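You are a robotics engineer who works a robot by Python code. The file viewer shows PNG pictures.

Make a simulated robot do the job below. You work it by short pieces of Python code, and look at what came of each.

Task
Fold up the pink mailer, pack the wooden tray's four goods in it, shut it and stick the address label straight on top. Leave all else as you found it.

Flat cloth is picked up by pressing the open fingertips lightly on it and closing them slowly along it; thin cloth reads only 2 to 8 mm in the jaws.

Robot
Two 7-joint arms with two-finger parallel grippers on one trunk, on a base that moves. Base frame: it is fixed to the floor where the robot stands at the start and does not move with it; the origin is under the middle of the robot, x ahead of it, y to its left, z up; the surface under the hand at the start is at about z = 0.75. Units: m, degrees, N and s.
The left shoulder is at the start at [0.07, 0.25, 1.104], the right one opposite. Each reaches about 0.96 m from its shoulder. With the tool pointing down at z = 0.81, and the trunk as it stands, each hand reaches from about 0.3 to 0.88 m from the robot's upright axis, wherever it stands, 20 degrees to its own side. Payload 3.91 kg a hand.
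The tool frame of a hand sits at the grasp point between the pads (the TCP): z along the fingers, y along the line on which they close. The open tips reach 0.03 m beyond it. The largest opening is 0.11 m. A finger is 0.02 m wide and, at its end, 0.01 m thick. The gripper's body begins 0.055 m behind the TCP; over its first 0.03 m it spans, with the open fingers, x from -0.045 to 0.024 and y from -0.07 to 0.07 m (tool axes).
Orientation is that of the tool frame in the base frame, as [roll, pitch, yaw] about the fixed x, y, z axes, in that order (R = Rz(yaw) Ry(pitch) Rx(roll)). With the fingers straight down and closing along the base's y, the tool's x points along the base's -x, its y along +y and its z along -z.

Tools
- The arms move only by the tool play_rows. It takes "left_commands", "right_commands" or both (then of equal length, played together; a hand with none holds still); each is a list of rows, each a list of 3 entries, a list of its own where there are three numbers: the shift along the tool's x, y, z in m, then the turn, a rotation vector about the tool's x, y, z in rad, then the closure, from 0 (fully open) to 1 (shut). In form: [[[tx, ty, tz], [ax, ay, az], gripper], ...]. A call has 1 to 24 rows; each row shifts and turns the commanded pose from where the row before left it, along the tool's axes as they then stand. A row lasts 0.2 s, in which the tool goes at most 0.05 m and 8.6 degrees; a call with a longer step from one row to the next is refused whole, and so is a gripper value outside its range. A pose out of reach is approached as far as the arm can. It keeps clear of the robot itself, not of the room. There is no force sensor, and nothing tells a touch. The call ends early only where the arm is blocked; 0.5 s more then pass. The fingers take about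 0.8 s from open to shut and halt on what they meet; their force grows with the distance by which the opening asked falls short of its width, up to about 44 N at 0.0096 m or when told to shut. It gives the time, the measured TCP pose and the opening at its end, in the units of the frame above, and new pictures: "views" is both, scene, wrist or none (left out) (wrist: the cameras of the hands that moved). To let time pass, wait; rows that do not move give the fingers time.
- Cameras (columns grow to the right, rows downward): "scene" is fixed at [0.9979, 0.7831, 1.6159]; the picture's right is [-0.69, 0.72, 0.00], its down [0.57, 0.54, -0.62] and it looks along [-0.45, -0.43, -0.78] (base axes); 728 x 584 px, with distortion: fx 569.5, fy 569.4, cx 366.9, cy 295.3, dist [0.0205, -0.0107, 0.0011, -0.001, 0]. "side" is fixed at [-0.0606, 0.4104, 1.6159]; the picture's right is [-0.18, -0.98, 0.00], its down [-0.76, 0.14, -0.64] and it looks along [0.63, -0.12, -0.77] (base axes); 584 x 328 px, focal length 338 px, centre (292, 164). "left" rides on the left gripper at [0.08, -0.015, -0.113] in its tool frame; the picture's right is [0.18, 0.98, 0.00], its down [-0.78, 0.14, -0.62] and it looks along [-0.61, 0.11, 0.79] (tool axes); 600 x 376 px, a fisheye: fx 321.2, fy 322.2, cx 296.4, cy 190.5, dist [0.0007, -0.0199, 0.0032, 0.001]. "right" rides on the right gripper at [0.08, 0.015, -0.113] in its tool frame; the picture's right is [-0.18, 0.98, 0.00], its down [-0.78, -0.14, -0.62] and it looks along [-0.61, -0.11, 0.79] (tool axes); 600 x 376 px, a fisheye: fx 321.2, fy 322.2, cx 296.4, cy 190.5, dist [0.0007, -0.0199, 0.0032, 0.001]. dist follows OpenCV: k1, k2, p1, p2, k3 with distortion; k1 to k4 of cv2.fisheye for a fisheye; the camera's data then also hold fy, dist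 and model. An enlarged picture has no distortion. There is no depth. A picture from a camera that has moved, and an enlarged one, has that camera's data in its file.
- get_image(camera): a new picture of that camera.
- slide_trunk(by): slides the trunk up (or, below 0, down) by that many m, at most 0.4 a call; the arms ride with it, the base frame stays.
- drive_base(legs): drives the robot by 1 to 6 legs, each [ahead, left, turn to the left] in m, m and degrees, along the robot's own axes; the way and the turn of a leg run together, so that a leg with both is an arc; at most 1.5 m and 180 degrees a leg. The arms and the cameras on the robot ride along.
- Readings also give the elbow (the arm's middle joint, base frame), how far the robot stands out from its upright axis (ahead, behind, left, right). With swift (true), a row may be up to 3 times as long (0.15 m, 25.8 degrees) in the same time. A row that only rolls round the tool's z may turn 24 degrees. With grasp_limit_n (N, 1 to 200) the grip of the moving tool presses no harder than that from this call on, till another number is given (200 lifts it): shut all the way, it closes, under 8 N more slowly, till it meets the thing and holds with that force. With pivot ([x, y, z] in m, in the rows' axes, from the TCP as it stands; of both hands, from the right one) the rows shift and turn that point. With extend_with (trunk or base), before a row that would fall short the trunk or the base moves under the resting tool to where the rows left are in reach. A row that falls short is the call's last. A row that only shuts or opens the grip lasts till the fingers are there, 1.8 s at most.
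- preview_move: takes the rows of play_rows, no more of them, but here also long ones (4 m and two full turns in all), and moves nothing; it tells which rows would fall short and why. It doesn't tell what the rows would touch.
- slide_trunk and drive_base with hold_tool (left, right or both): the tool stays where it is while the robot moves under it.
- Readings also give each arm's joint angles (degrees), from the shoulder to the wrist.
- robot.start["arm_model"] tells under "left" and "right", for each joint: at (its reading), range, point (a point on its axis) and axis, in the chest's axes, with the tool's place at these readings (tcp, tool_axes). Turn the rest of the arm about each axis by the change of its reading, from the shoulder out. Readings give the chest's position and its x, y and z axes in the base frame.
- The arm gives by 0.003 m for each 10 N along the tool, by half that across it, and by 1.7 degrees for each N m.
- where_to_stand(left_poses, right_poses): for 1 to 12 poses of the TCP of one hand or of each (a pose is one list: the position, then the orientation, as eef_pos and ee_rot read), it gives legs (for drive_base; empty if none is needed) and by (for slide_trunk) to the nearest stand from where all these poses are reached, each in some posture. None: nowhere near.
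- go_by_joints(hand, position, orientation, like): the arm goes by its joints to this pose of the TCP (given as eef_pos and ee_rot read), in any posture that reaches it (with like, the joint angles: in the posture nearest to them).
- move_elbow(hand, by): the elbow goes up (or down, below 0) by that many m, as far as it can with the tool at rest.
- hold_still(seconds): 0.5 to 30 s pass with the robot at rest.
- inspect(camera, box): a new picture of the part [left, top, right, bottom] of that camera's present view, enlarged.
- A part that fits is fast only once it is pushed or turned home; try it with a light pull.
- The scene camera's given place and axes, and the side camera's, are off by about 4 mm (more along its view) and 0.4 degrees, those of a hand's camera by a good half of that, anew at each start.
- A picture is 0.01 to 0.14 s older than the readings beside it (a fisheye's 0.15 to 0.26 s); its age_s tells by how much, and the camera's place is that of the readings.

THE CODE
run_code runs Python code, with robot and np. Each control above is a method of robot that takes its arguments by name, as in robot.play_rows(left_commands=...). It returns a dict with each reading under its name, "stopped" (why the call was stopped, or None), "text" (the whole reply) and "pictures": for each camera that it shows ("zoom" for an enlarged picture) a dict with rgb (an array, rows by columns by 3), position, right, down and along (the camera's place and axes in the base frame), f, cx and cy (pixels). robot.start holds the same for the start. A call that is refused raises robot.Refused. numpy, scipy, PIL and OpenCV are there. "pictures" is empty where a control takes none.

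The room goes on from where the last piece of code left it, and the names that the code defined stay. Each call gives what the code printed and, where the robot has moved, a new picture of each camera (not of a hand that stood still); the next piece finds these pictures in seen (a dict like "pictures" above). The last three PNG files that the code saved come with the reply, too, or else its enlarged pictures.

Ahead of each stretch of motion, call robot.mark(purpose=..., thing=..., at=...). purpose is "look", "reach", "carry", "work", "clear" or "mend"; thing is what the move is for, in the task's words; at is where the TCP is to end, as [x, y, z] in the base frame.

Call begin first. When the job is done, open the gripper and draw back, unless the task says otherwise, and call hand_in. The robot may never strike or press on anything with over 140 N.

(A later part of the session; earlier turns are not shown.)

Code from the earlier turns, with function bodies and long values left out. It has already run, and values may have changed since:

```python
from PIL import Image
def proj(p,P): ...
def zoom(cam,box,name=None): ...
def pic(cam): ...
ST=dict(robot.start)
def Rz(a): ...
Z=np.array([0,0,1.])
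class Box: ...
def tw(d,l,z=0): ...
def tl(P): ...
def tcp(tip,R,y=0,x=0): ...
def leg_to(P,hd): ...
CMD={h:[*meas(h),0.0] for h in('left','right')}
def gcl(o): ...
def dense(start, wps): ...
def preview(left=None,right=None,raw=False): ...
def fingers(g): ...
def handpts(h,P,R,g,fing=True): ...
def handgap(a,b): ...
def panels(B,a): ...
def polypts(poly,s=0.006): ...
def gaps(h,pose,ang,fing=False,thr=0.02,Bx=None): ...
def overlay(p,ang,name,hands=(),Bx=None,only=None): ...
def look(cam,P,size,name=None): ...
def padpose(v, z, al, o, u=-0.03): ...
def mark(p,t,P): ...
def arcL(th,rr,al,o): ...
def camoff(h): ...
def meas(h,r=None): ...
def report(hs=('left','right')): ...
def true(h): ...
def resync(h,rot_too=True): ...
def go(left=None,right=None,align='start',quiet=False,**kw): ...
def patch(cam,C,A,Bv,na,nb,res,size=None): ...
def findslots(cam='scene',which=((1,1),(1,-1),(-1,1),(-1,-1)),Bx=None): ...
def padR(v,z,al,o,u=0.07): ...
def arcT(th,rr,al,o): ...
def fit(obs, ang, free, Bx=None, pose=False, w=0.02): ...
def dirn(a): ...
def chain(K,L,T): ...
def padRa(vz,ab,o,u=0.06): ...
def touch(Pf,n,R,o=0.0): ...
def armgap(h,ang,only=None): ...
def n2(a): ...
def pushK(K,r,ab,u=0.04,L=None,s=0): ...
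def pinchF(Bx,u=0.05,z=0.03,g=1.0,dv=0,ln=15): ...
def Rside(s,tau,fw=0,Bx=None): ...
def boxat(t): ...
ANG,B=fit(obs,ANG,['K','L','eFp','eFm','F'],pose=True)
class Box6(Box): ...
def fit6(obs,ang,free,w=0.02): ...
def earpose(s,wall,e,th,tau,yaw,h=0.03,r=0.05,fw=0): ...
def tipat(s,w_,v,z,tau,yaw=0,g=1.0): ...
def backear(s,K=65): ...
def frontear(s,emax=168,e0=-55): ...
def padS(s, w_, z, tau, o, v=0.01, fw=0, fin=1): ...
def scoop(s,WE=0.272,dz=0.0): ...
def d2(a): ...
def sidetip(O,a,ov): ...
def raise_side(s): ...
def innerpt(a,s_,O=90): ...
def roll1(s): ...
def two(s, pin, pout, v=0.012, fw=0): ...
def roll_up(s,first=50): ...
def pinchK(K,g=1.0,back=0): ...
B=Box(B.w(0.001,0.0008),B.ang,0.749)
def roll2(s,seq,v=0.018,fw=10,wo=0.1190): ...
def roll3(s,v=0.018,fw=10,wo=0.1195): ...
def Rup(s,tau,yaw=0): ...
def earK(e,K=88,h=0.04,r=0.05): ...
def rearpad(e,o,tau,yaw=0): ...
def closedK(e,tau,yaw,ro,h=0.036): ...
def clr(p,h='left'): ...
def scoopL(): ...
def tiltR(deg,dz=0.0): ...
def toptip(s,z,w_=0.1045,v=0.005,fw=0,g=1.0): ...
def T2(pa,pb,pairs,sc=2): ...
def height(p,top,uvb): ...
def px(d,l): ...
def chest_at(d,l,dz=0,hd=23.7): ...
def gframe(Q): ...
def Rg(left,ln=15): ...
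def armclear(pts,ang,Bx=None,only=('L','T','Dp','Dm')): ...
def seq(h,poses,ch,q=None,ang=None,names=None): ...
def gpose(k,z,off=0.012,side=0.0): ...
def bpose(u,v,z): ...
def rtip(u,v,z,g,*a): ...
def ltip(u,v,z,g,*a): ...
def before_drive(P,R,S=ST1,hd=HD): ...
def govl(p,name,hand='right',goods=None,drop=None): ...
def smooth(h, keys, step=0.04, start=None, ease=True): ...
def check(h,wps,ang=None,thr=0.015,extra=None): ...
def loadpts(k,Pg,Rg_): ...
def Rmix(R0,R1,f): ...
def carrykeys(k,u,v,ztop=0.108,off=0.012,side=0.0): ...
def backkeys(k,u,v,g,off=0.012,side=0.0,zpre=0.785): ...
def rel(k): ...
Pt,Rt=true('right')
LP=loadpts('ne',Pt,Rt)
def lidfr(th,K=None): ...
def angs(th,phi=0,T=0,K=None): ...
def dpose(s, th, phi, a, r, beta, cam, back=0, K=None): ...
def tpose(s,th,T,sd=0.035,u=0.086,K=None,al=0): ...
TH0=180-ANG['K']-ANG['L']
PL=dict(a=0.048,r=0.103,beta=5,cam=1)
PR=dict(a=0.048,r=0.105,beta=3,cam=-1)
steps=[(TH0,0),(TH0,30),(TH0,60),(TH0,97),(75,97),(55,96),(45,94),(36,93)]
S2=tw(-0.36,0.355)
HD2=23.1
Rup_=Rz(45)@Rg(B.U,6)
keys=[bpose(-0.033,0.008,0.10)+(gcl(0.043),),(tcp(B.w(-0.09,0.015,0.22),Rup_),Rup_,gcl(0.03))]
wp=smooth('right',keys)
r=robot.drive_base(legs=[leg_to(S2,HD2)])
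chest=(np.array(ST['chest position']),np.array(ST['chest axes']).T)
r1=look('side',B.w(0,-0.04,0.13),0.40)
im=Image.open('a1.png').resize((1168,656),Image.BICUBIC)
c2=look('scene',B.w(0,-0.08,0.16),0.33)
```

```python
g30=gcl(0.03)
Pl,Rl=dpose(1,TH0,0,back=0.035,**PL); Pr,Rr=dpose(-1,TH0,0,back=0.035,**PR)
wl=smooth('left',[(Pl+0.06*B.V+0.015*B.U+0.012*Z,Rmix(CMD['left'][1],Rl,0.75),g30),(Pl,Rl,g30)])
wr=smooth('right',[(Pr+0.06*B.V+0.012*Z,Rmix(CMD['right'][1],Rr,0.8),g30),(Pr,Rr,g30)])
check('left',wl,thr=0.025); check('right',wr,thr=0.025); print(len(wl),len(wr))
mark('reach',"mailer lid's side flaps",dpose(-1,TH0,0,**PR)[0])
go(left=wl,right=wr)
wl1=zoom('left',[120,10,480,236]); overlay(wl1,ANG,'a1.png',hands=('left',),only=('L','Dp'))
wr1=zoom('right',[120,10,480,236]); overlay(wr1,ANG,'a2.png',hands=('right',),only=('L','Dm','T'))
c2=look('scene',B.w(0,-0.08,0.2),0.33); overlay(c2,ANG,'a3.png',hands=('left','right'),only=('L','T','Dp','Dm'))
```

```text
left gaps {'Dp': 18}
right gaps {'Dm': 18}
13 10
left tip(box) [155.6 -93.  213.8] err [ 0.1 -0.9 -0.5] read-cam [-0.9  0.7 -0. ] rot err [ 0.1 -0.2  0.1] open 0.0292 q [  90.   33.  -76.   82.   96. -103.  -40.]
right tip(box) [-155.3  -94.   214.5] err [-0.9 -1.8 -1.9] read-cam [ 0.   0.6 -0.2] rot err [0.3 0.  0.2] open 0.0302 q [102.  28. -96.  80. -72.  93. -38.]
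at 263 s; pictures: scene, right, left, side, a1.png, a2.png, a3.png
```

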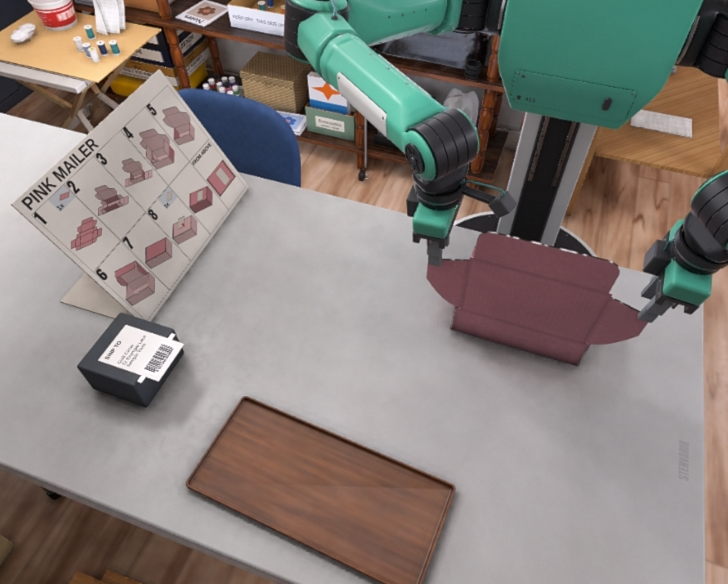

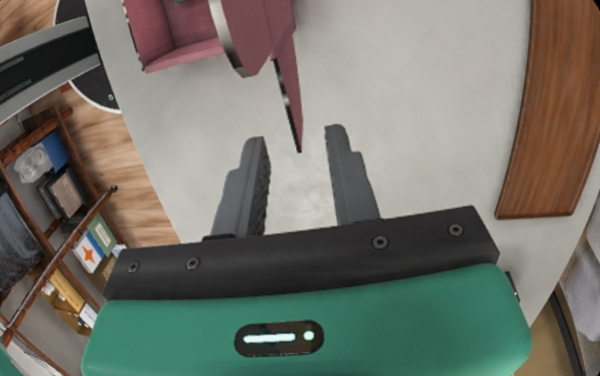

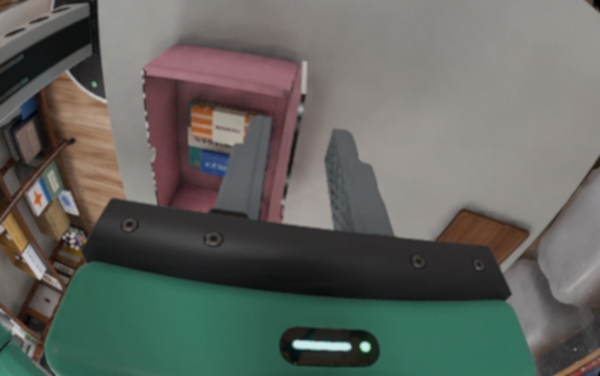

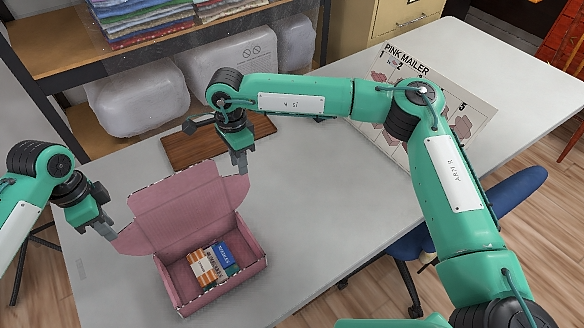

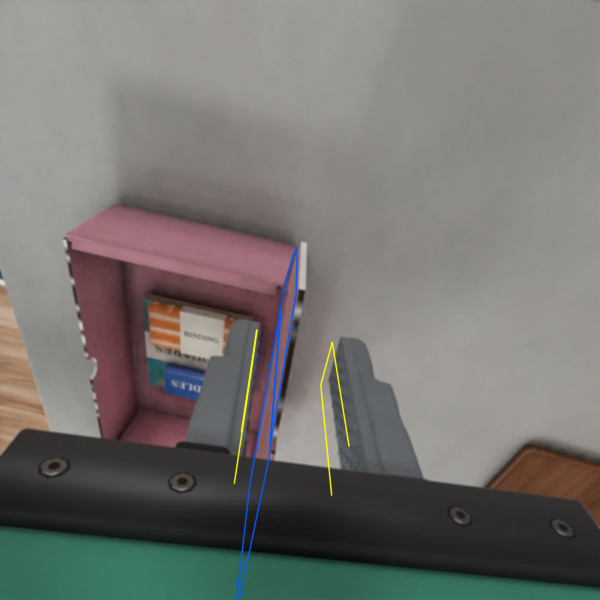

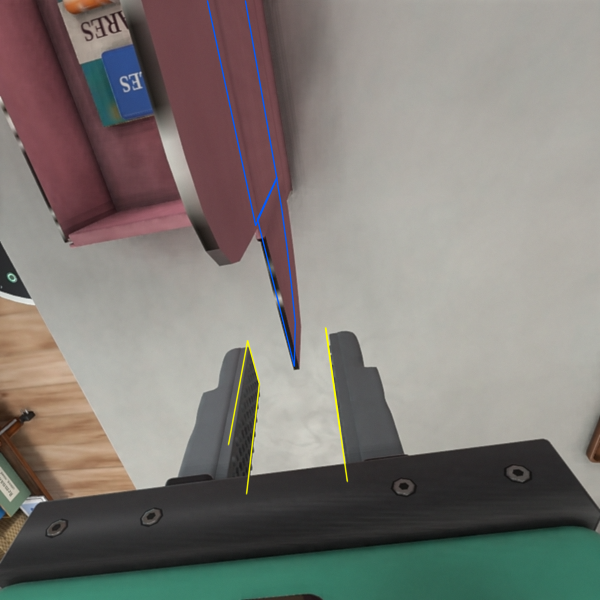

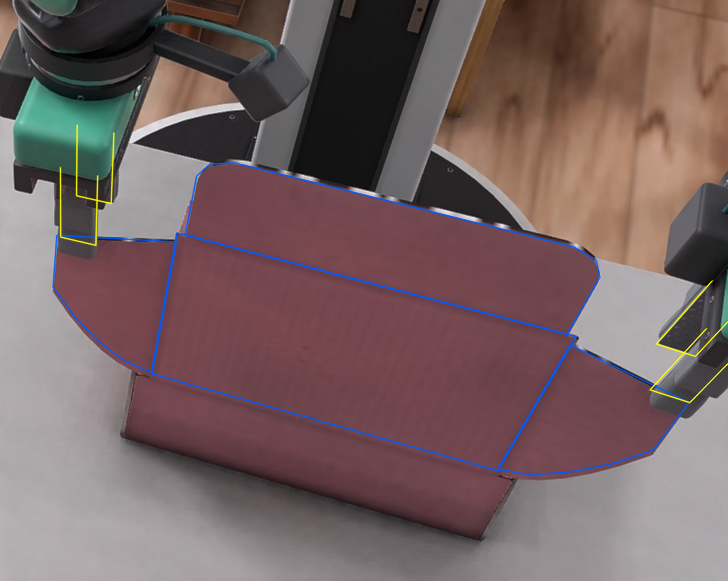

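```python
g18=gcl(0.018)
go(left=[dpose(1,TH0,0,**PL)+(g18,0.018)],right=[dpose(-1,TH0,0,**PR)+(g18,0.018)],quiet=True)
go(left=[(None,None,1.0)],right=[(None,None,1.0)],grasp_limit_n=10)
def arc(fn,a,b,n): return [fn(*[x+(y-x)*i/n for x,y in zip(a,b)]) for i in range(1,n+1)]
WL=lambda th,ph: dpose(1,th,ph,**PL)+(1.0,0.045,12)
WR=lambda th,ph: dpose(-1,th,ph,**PR)+(1.0,0.045,12)
l1=arc(WL,(TH0,0),(TH0,97),12); r1_=arc(WR,(TH0,0),(TH0,97),12)
l2=arc(WL,(TH0,97),(38,93),9); r2_=arc(WR,(TH0,97),(38,93),9)
preview(left=l1+l2,right=r1_+r2_)
c2=look('scene',B.w(0,-0.08,0.2),0.33); overlay(c2,ANG,'a3.png',hands=('left','right'),only=('L','T','Dp','Dm'))
```

```text
left tip(box) [153.4 -88.6 180. ] err [ 0.9 -0.2  0.4] read-cam [-0.7  0.6  1.2] rot err [-0.1 -0.1  0. ] open 0.0025 q [  87.   34.  -78.   84.   94. -100.  -39.]
right tip(box) [-153.8  -90.2  180.2] err [-1.4 -1.7 -1.4] read-cam [ 0.   0.5 -0.1] rot err [ 0.1  0.2 -0.2] open 0.0025 q [100.  29. -97.  82. -74.  90. -37.]
left 21 rows: every row is in reach
right 21 rows: every row is in reach
at 266 s; pictures: scene, right, left, side, a3.png
```

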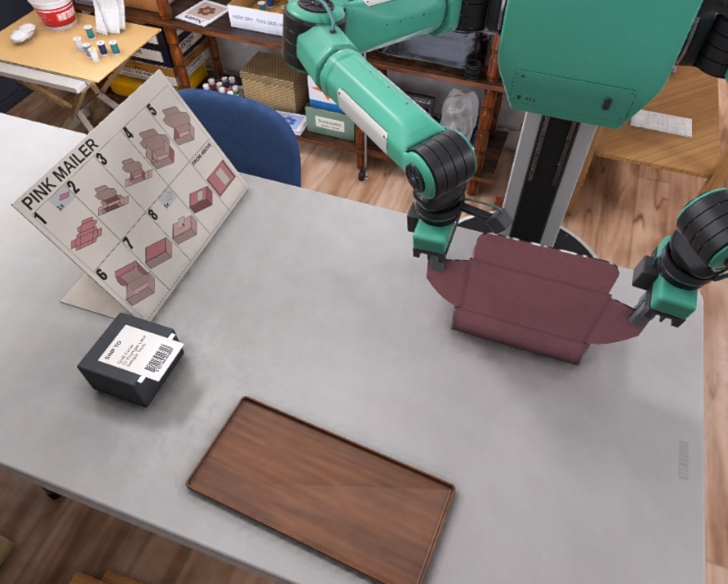

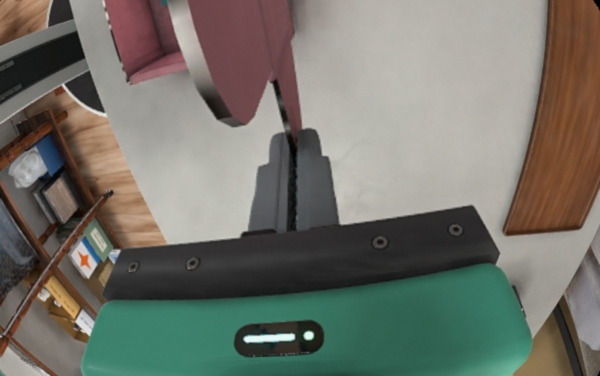

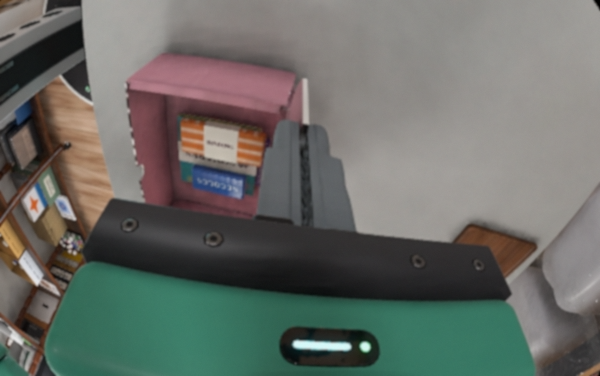

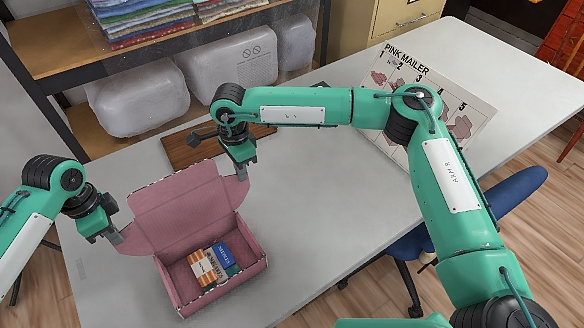

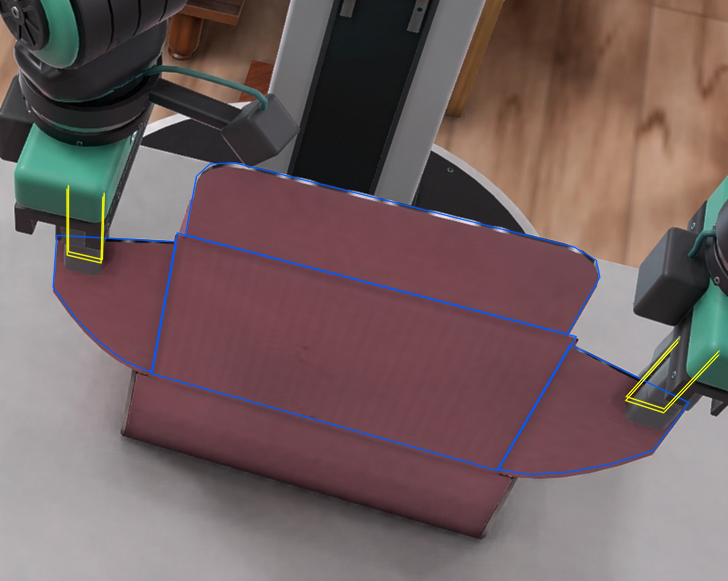

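```python
mark('work',"fold the lid's side flaps in",r1_[-1][0])
go(left=l1,right=r1_)
A=angs(TH0,97)
c2=look('scene',B.w(0,-0.06,0.16),0.33); overlay(c2,A,'a1.png',only=('K','L','T','Dp','Dm'))
r1=look('side',B.w(0,-0.04,0.11),0.30); overlay(r1,A,'a2.png',only=('F','K','L','T','Dp','Dm')); im=Image.open('a2.png').resize((1168,656),Image.BICUBIC); im.save('a2.png')
```

```text
left tip(box) [ 99.  -40.3 185.2] err [0.3 0.7 0.3] read-cam [-0.6 -0.2 -0.8] rot err [-0.1 -0.  -0.2] open 0.0025 q [ 90.  31. -82.  96.  92. -99.  72.]
right tip(box) [-100.4  -40.9  185.7] err [-1.7  0.1 -1.2] read-cam [ 0.2  0.2 -0.2] rot err [-0.1 -0.3 -0.1] open 0.0025 q [ 108.   24. -106.   91.  -71.   83.   70.]
at 269 s; pictures: scene, right, left, side, a1.png, a2.png
```

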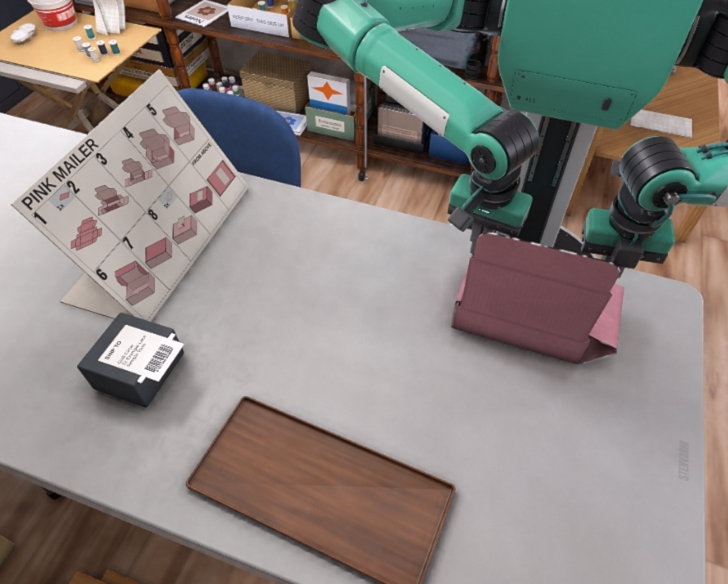

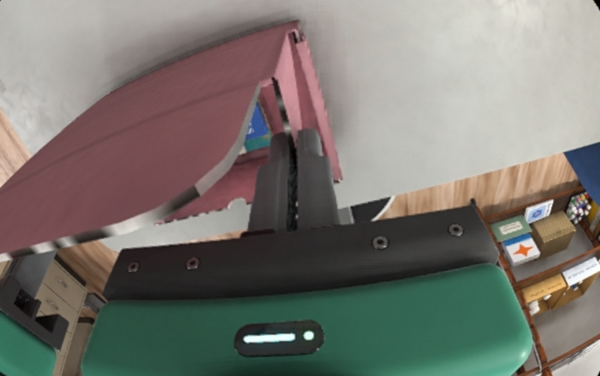

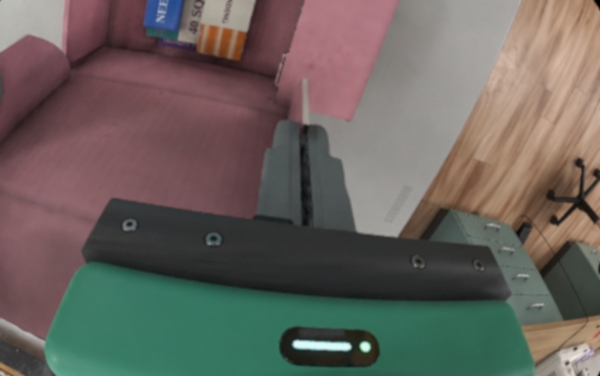

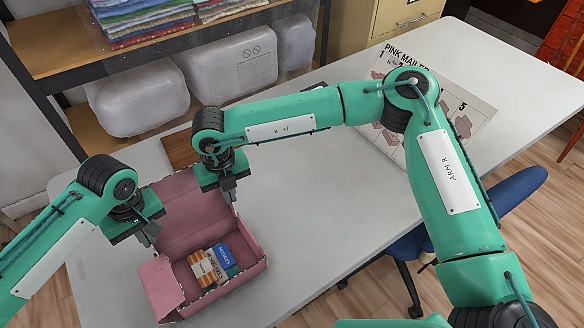

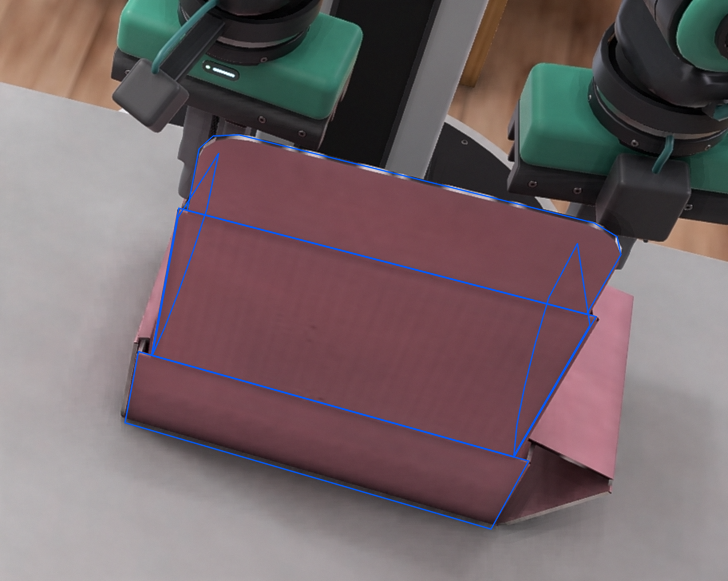

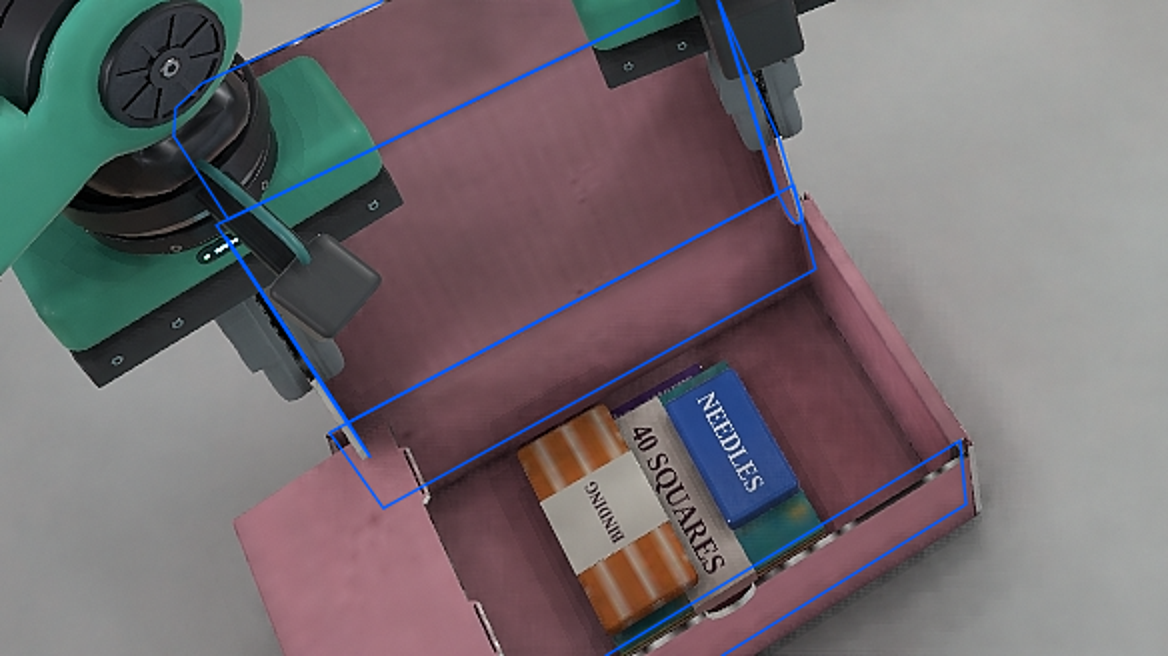

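```python
r1=look('side',B.w(0.10,0.0,0.06),0.20); Image.fromarray(r1['rgb']).resize((1168,656),Image.BICUBIC).save('a1.png')
r2=look('side',B.w(-0.10,0.0,0.03),0.13); Image.fromarray(r2['rgb']).resize((1168,656),Image.BICUBIC).save('a2.png')
c2=look('scene',B.w(0.13,-0.03,0.06),0.17,'a3.png')
```

```text
at 269 s; pictures: a1.png, a2.png, a3.png
```

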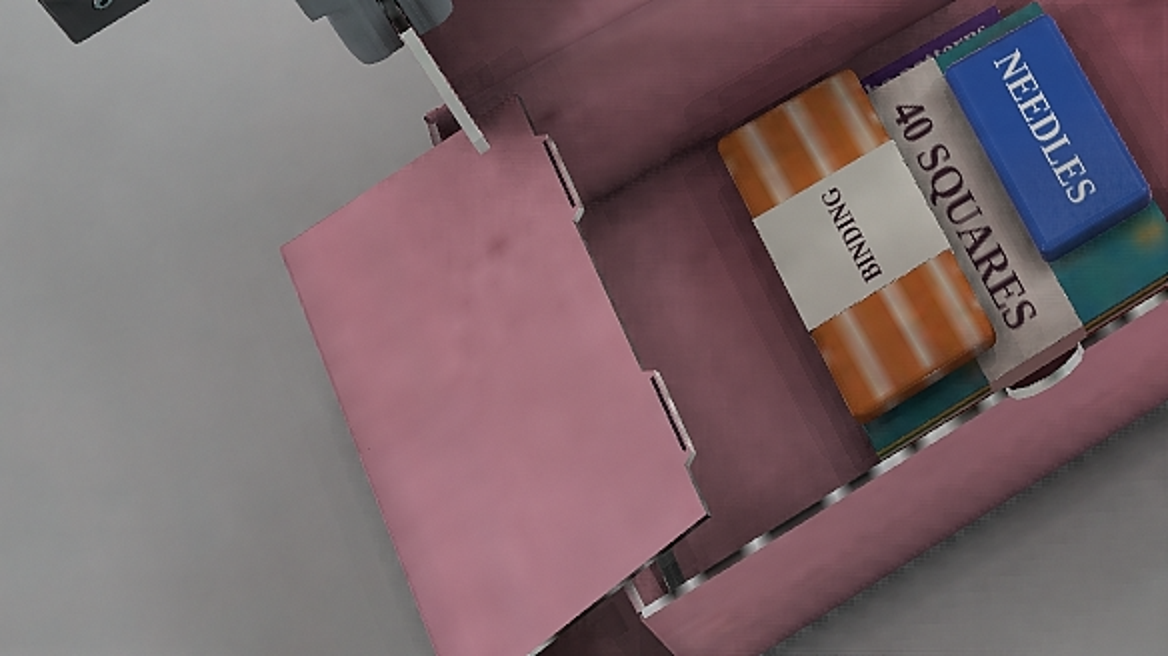

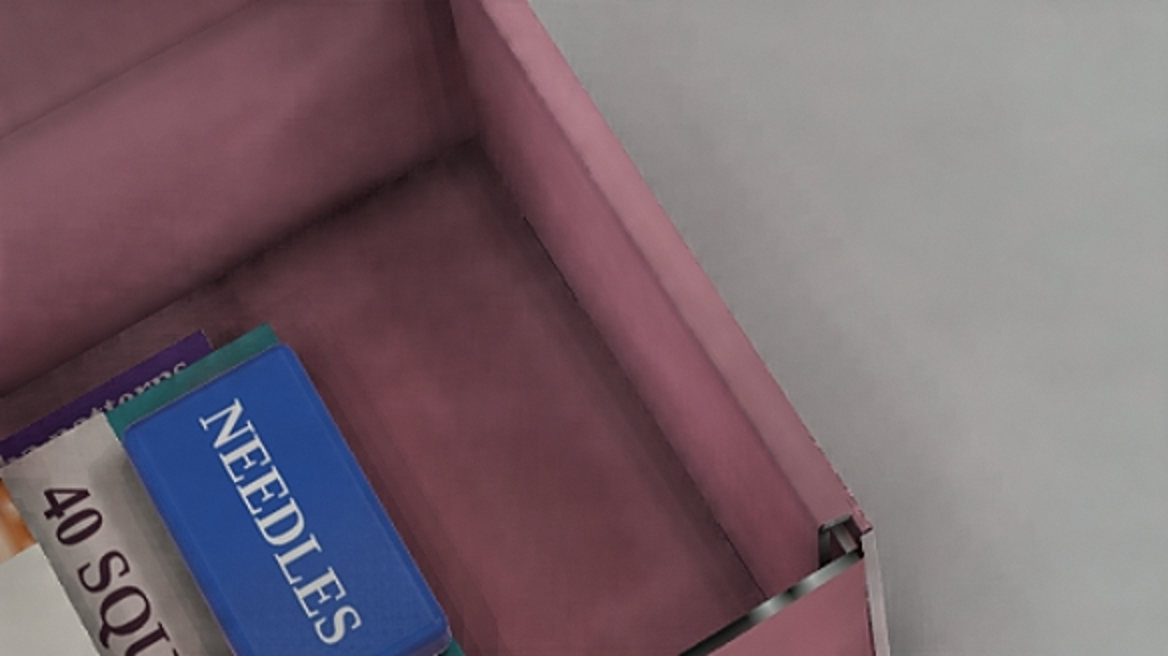

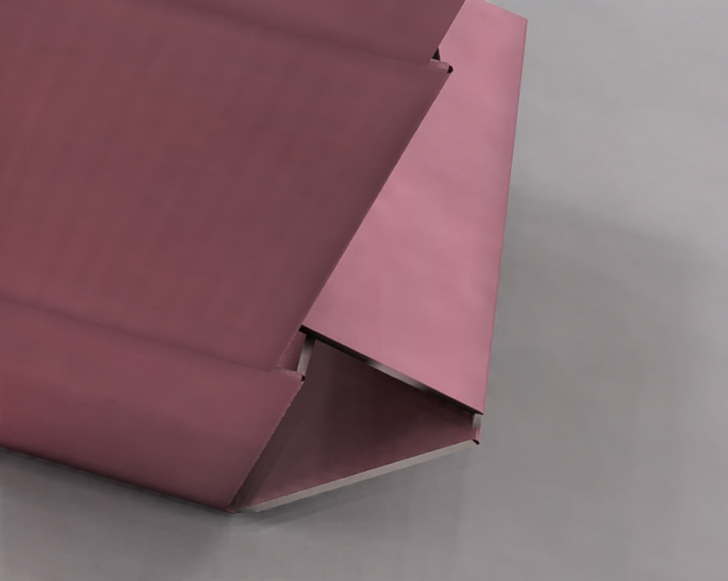

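```python
import os,time
print(sorted([(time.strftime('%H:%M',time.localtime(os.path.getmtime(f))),f) for f in os.listdir('.') if f.endswith('.png')]))
pl=pic('left'); print(proj(pl,np.array([B.w(-0.107,0.04,0.003),B.w(-0.107,-0.04,0.003),B.w(0.107,-0.04,0.003),B.w(0.107,0.04,0.003)])))
pr=pic('right'); print(proj(pr,np.array([B.w(-0.107,0.04,0.003),B.w(-0.107,-0.04,0.003),B.w(0.107,-0.04,0.003),B.w(0.107,0.04,0.003)])))
t1=zoom('left',[255,35,315,95],'a1.png')
t2=look('side',B.w(0.088,-0.04,0.085),0.045); Image.fromarray(t2['rgb']).resize((1168,656),Image.BICUBIC).save('a2.png')
t3=zoom('left',[40,0,160,80],'a3.png')
```

```text
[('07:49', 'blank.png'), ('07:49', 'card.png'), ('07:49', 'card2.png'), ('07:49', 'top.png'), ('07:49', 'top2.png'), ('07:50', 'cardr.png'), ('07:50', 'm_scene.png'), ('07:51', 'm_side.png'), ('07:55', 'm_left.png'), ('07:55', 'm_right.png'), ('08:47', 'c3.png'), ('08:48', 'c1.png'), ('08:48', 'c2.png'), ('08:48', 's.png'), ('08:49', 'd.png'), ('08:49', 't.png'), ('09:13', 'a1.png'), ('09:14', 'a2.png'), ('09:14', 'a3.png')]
[[122.6888 -48.4278]
 [110.07    21.947 ]
 [300.0214  61.2637]
 [325.1006 -11.213 ]]
[[318.9948 111.147 ]
 [298.179   45.1683]
 [126.3721 110.7222]
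 [157.9797 161.2263]]
at 269 s; pictures: a1.png, a2.png, a3.png
```

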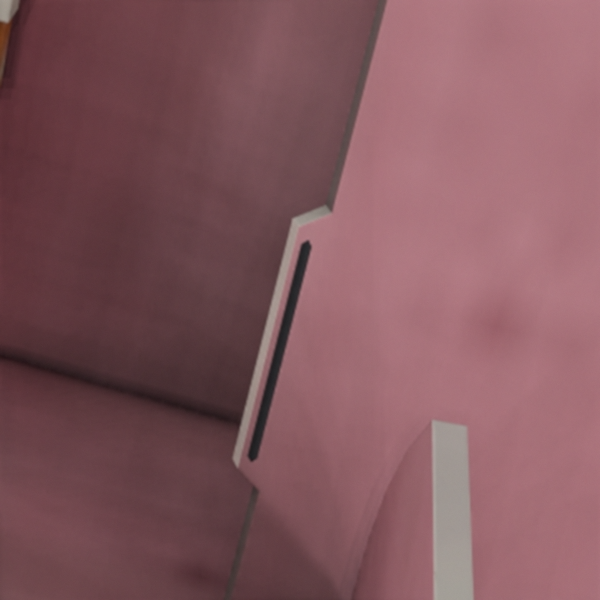

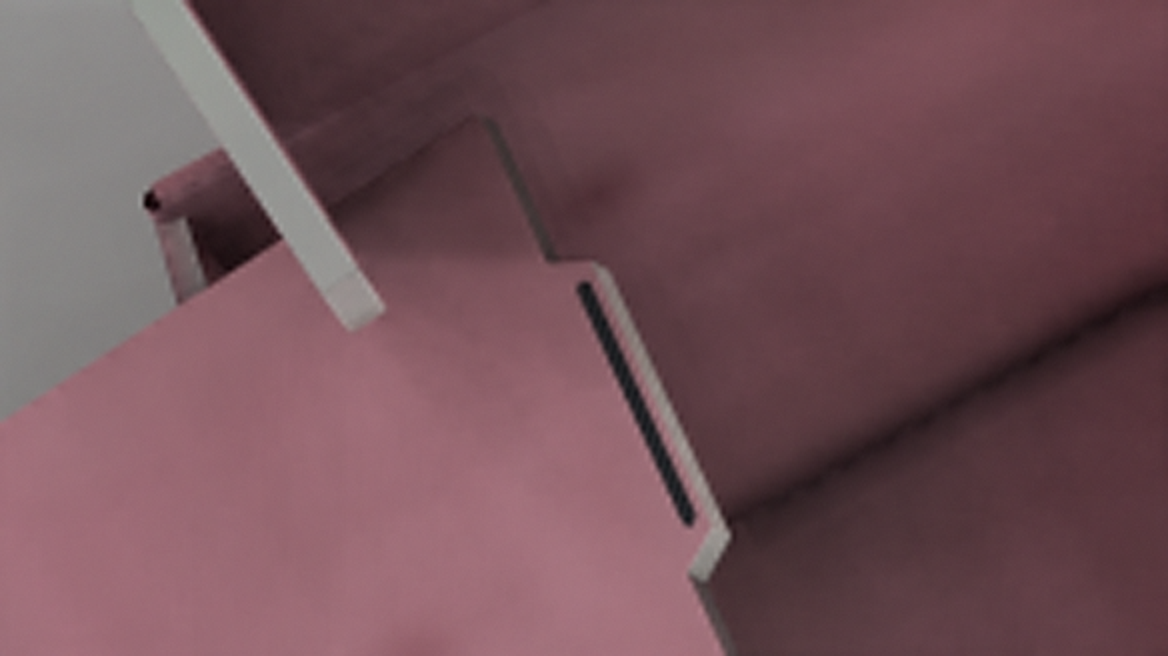

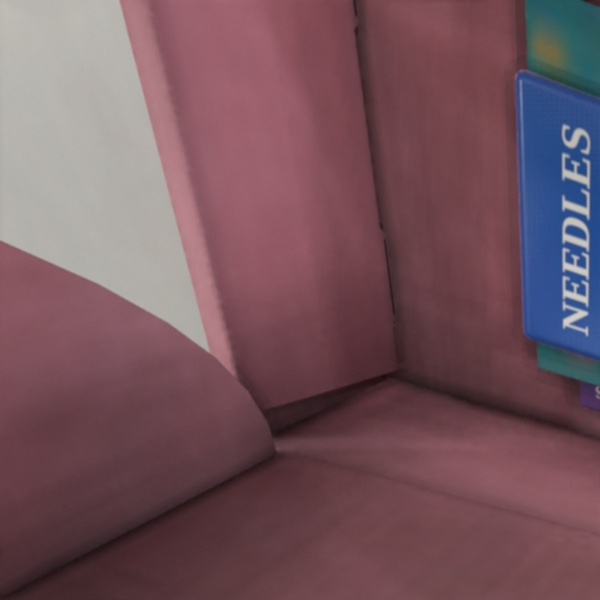

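```python
t3=zoom('left',[92,4,132,44],'a1.png')
im=t3['rgb'].astype(float); im=np.clip((im-im.min())/(np.percentile(im,99)-im.min()),0,1)**0.7*255; Image.fromarray(im.astype(np.uint8)).resize((1000,1000),Image.BICUBIC).save('a1.png')
print(B.l(t3['position']))
t2=look('side',B.w(-0.107,-0.04,0.004),0.05); im=t2['rgb'].astype(float); im=np.clip((im-im.min())/(np.percentile(im,99)-im.min()),0,1)**0.7*255; Image.fromarray(im.astype(np.uint8)).resize((1168,656),Image.BICUBIC).save('a2.png'); print(B.l(t2['position']))
```

```text
[0.0736 0.0342 0.3308]
[0.0287 0.4148 0.8634]
at 269 s; pictures: a1.png, a2.png
```

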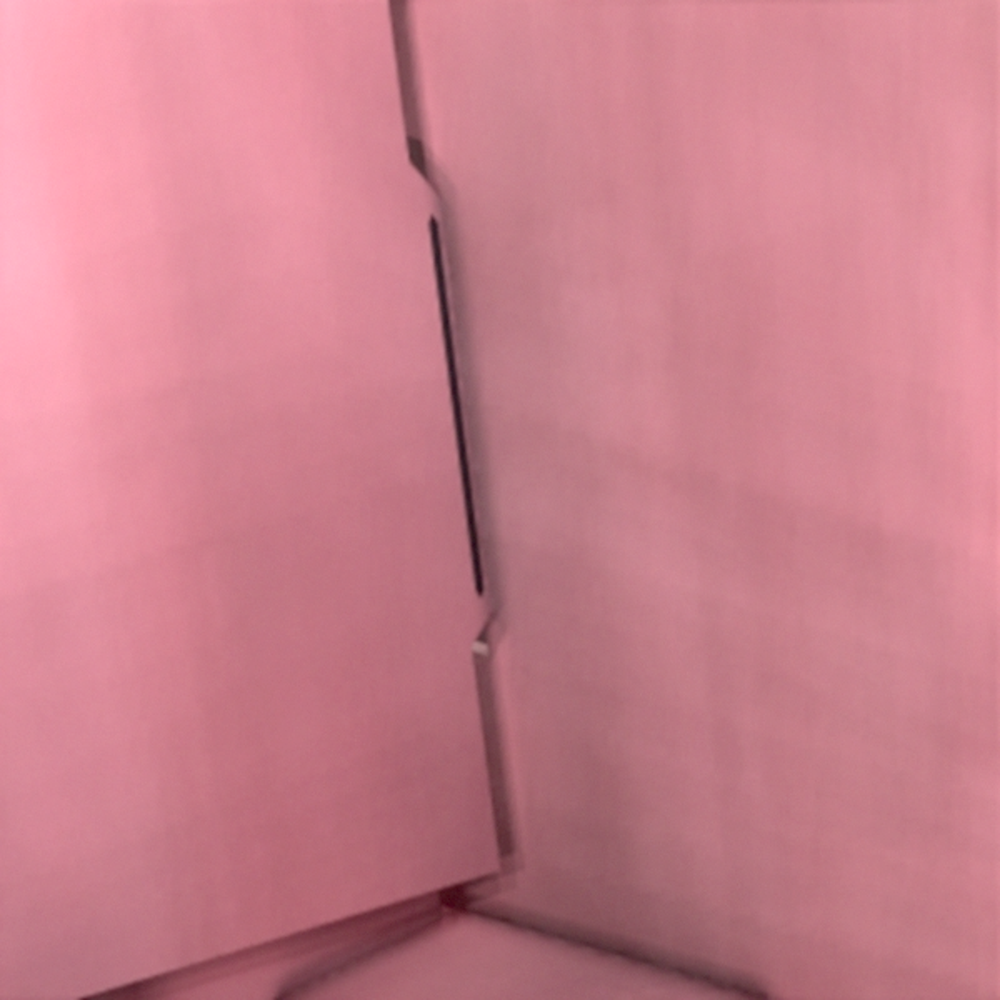

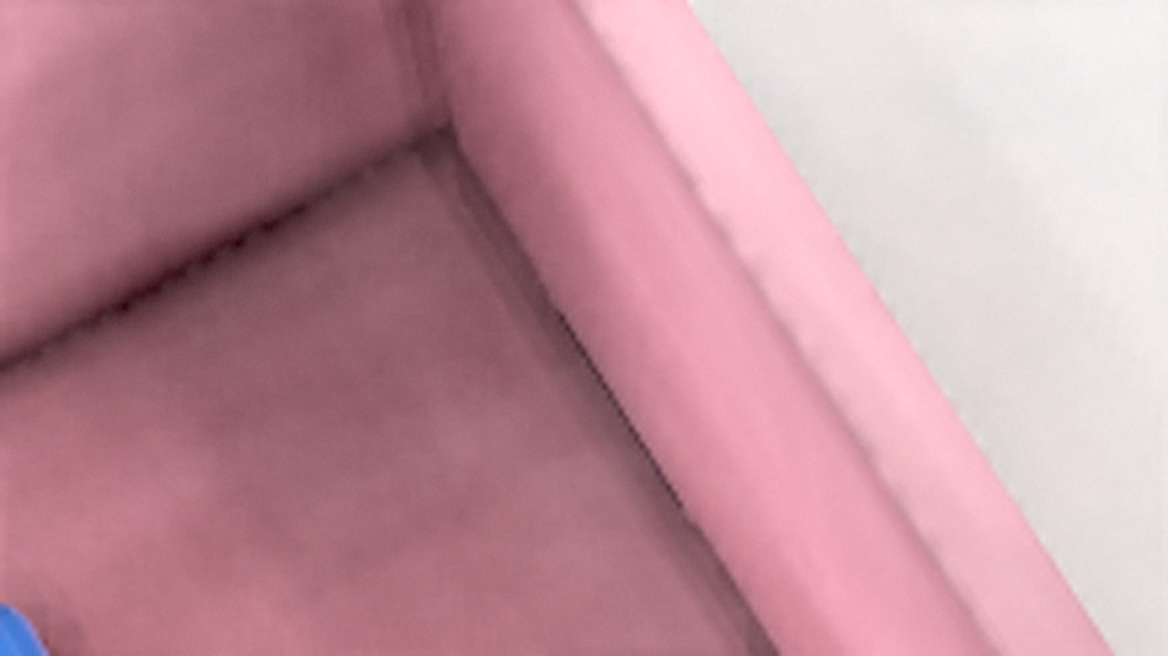

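View /tmp/blank.png

```text
The path /tmp/blank.png does not exist. Please provide a valid path.
```

```python
print(os.getcwd())
for f in('blank.png','m_scene.png','m_left.png','m_right.png'): print(f,Image.open(f).size)
r1=look('side',B.w(0.10,0.0,0.06),0.24)
c2=look('scene',B.w(0.13,-0.03,0.06),0.20)
A=angs(TH0,97); A.update(Op=48,Sp=55,Ip=55)
overlay(r1,A,'a1.png',only=('Op','Ip','F','K','Dp')); Image.open('a1.png').resize((1168,656),Image.BICUBIC).save('a1.png')
overlay(c2,A,'a2.png',only=('Op','Ip','K','L'))
Image.open('m_scene.png').save('a3.png')
```

```text
/workdir/runs/start0
blank.png (728, 581)
m_scene.png (1200, 1201)
m_left.png (1200, 1200)
m_right.png (1200, 1200)
at 269 s; pictures: a1.png, a2.png, a3.png
```

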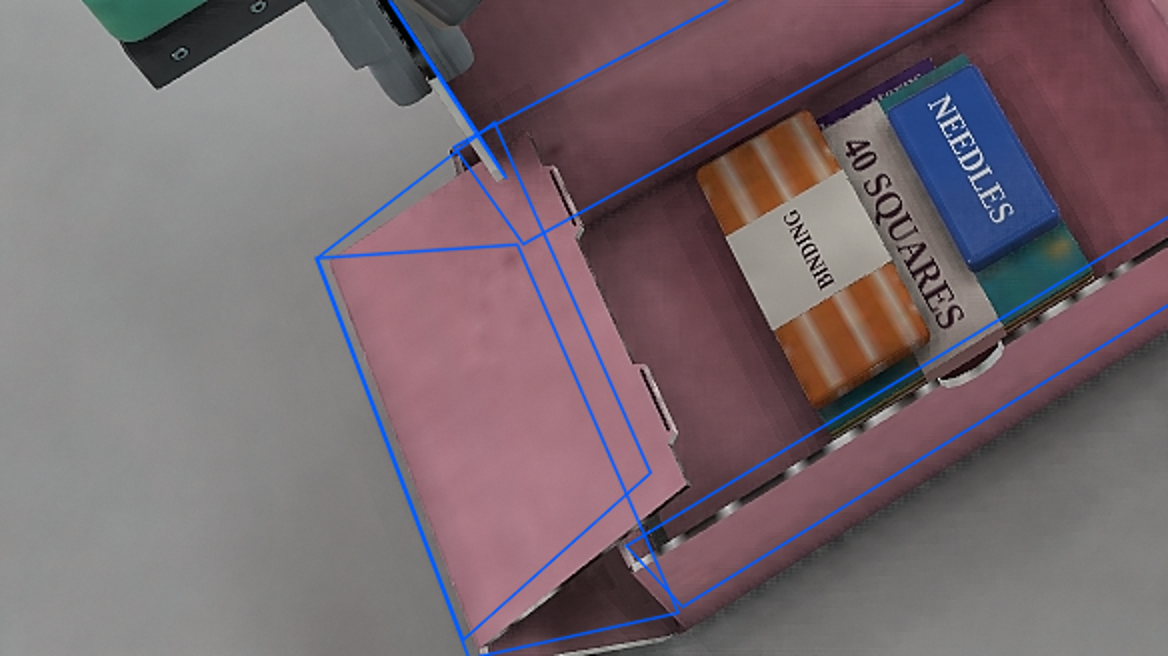

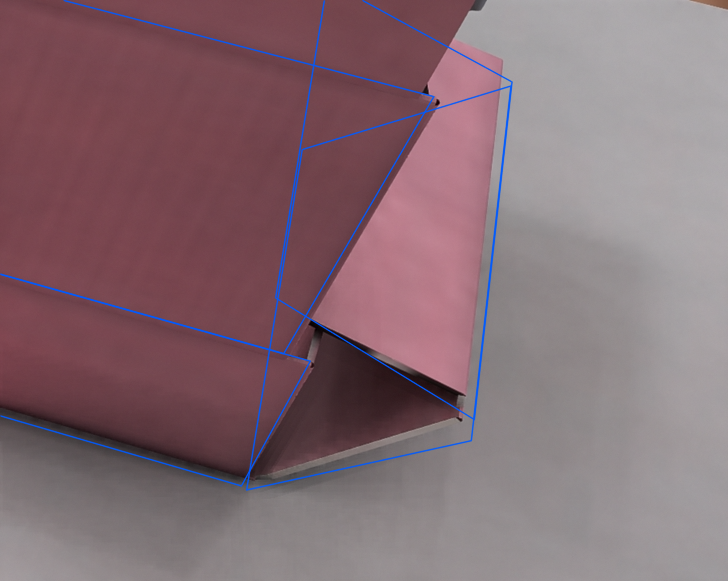

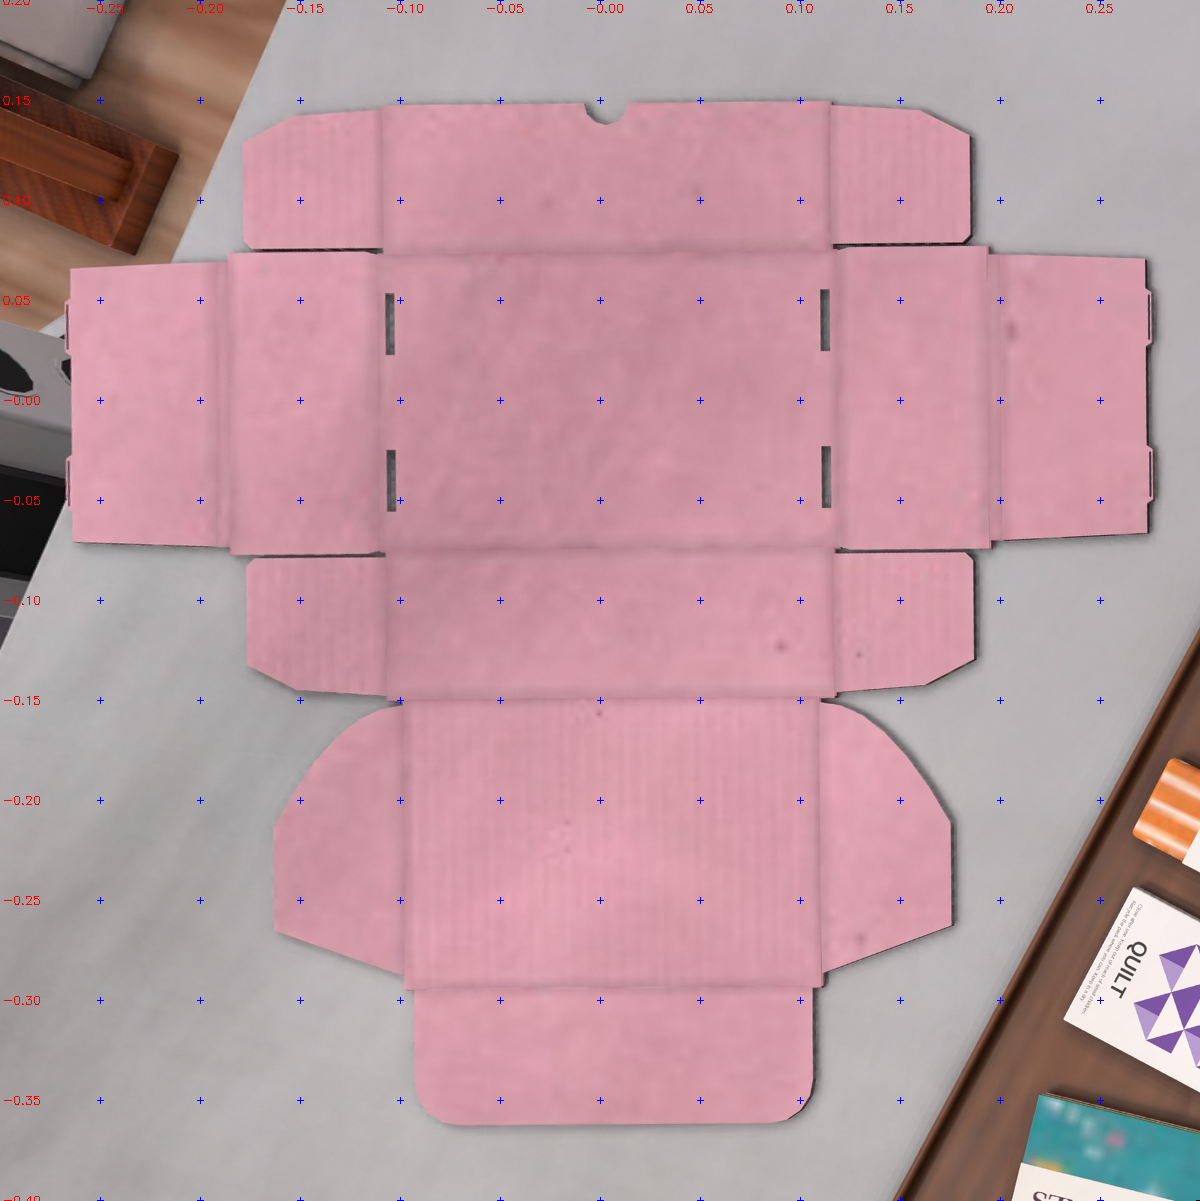

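```python
def wpose(s,w_,v,z,lam,psi,g,y=0):
    R=Rside(s,90+psi,lam); return (tcp(B.w(s*w_,v,z),R,y),R,g)
A48=angs(TH0,48); A48.update(Op=55,Sp=55,Ip=52)
Pl,Rl=CMD['left'][:2]; Pr,Rr=CMD['right'][:2]
relL=[(Pl+0.008*B.U,Rl,gcl(0.025),0.045,8,2),(Pl+0.02*B.U+0.006*B.V,Rl,gcl(0.05),0.045,8,2)]
relR=[(Pr-0.008*B.U,Rr,gcl(0.025),0.045,8,2),(Pr-0.02*B.U+0.006*B.V,Rr,gcl(0.05),0.045,8,2)]
hovR=wpose(-1,0.113,0.035,0.115,28,3,gcl(0.034)); inR=wpose(-1,0.114,-0.012,0.034,30,5,gcl(0.03))
hovL=wpose(1,0.125,0.02,0.135,22,0,gcl(0.08))
wr=relR+smooth('right',[(Pr-0.018*B.U+0.06*B.V+0.0*Z,Rmix(Rr,hovR[1],0.3),gcl(0.045)),hovR],start=relR[-1][:3],step=0.03)
wl=relL+smooth('left',[(Pl+0.02*B.U+0.045*B.V,Rmix(Rl,hovL[1],0.3),gcl(0.06)),hovL],start=relL[-1][:3],step=0.03)
for h,w in(('left',wl),('right',wr)):
    print(h,[gaps(h,x,A48,fing=True,thr=0.015) for x in dense(CMD[h],w)[3:]])
print(gaps('right',inR,A48,thr=0.025), gaps('right',wpose(-1,0.114,-0.012,0.028,30,5,gcl(0.013)),A48,thr=0.025))
print(handgap(hovL,hovR),handgap(hovL,inR))
seq('right',[hovR,inR],chest); seq('left',[hovL,wpose(1,0.114,-0.01,0.018,30,5,1)],chest)
```

```text
left [{'T': 13, 'Dp': 2}, {'Dp': 12}, {}, {}, {}, {}]
right [{'Dm': 2}, {'Dm': 13}, {}, {}, {}, {}, {}]
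{'F': 11, 'eFm': 13, 'Om': 10, 'Im': 10, 'Dm': 24} {'F': 6, 'eFm': 8, 'Om': 5, 'Im': 4, 'Dm': 22}
0.09245882264966263 0.09330891486479365
  0 right [ 101.   30. -109.  125. -118.   80.   99.] err 0.000 0.0 elbow [ 0.05 -0.09  1.16] clear 185
  1 right [  91.   28. -112.  116. -130.   77.   97.] err 0.000 0.0 elbow [ 0.06 -0.08  1.1 ] clear 135
  0 left [ 89.  43. -91. 124.  67. -85.  82.] err 0.000 0.0 elbow [0.02 0.85 1.1 ] clear 157
  1 left [  79.   37. -100.  118.   43.  -81.   87.] err 0.000 0.0 elbow [0.04 0.82 1.03] clear 135
at 269 s; pictures: none, as the robot has not moved
```

```python
mark('mend','mailer side walls: tabs not clicked in',hovR[0])
go(left=wl,right=wr)
r1=look('side',B.w(0,-0.02,0.08),0.30); Image.fromarray(r1['rgb']).resize((1168,656),Image.BICUBIC).save('a1.png')
c2=look('scene',B.w(0,-0.06,0.14),0.33); overlay(c2,A48,'a2.png',only=('K','L','T','Dp','Dm','Op'))
```

```text
left tip(box) [126.6  19.6 135.4] err [ 1.6 -0.5  0.4] read-cam [-0.9  0.2  0.5] rot err [ 0.   0.1 -0.2] open 0.0796 q [ 86.  44. -87. 125.  66. -88.  81.]
right tip(box) [-112.3   34.   115.3] err [ 0.5 -1.2  0.4] read-cam [ 0.2 -0.3 -0.5] rot err [ 0.5 -0.4 -0.1] open 0.0353 q [ 110.   28. -117.  126. -115.   72.  103.]
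at 272 s; pictures: scene, right, left, side, a1.png, a2.png
```

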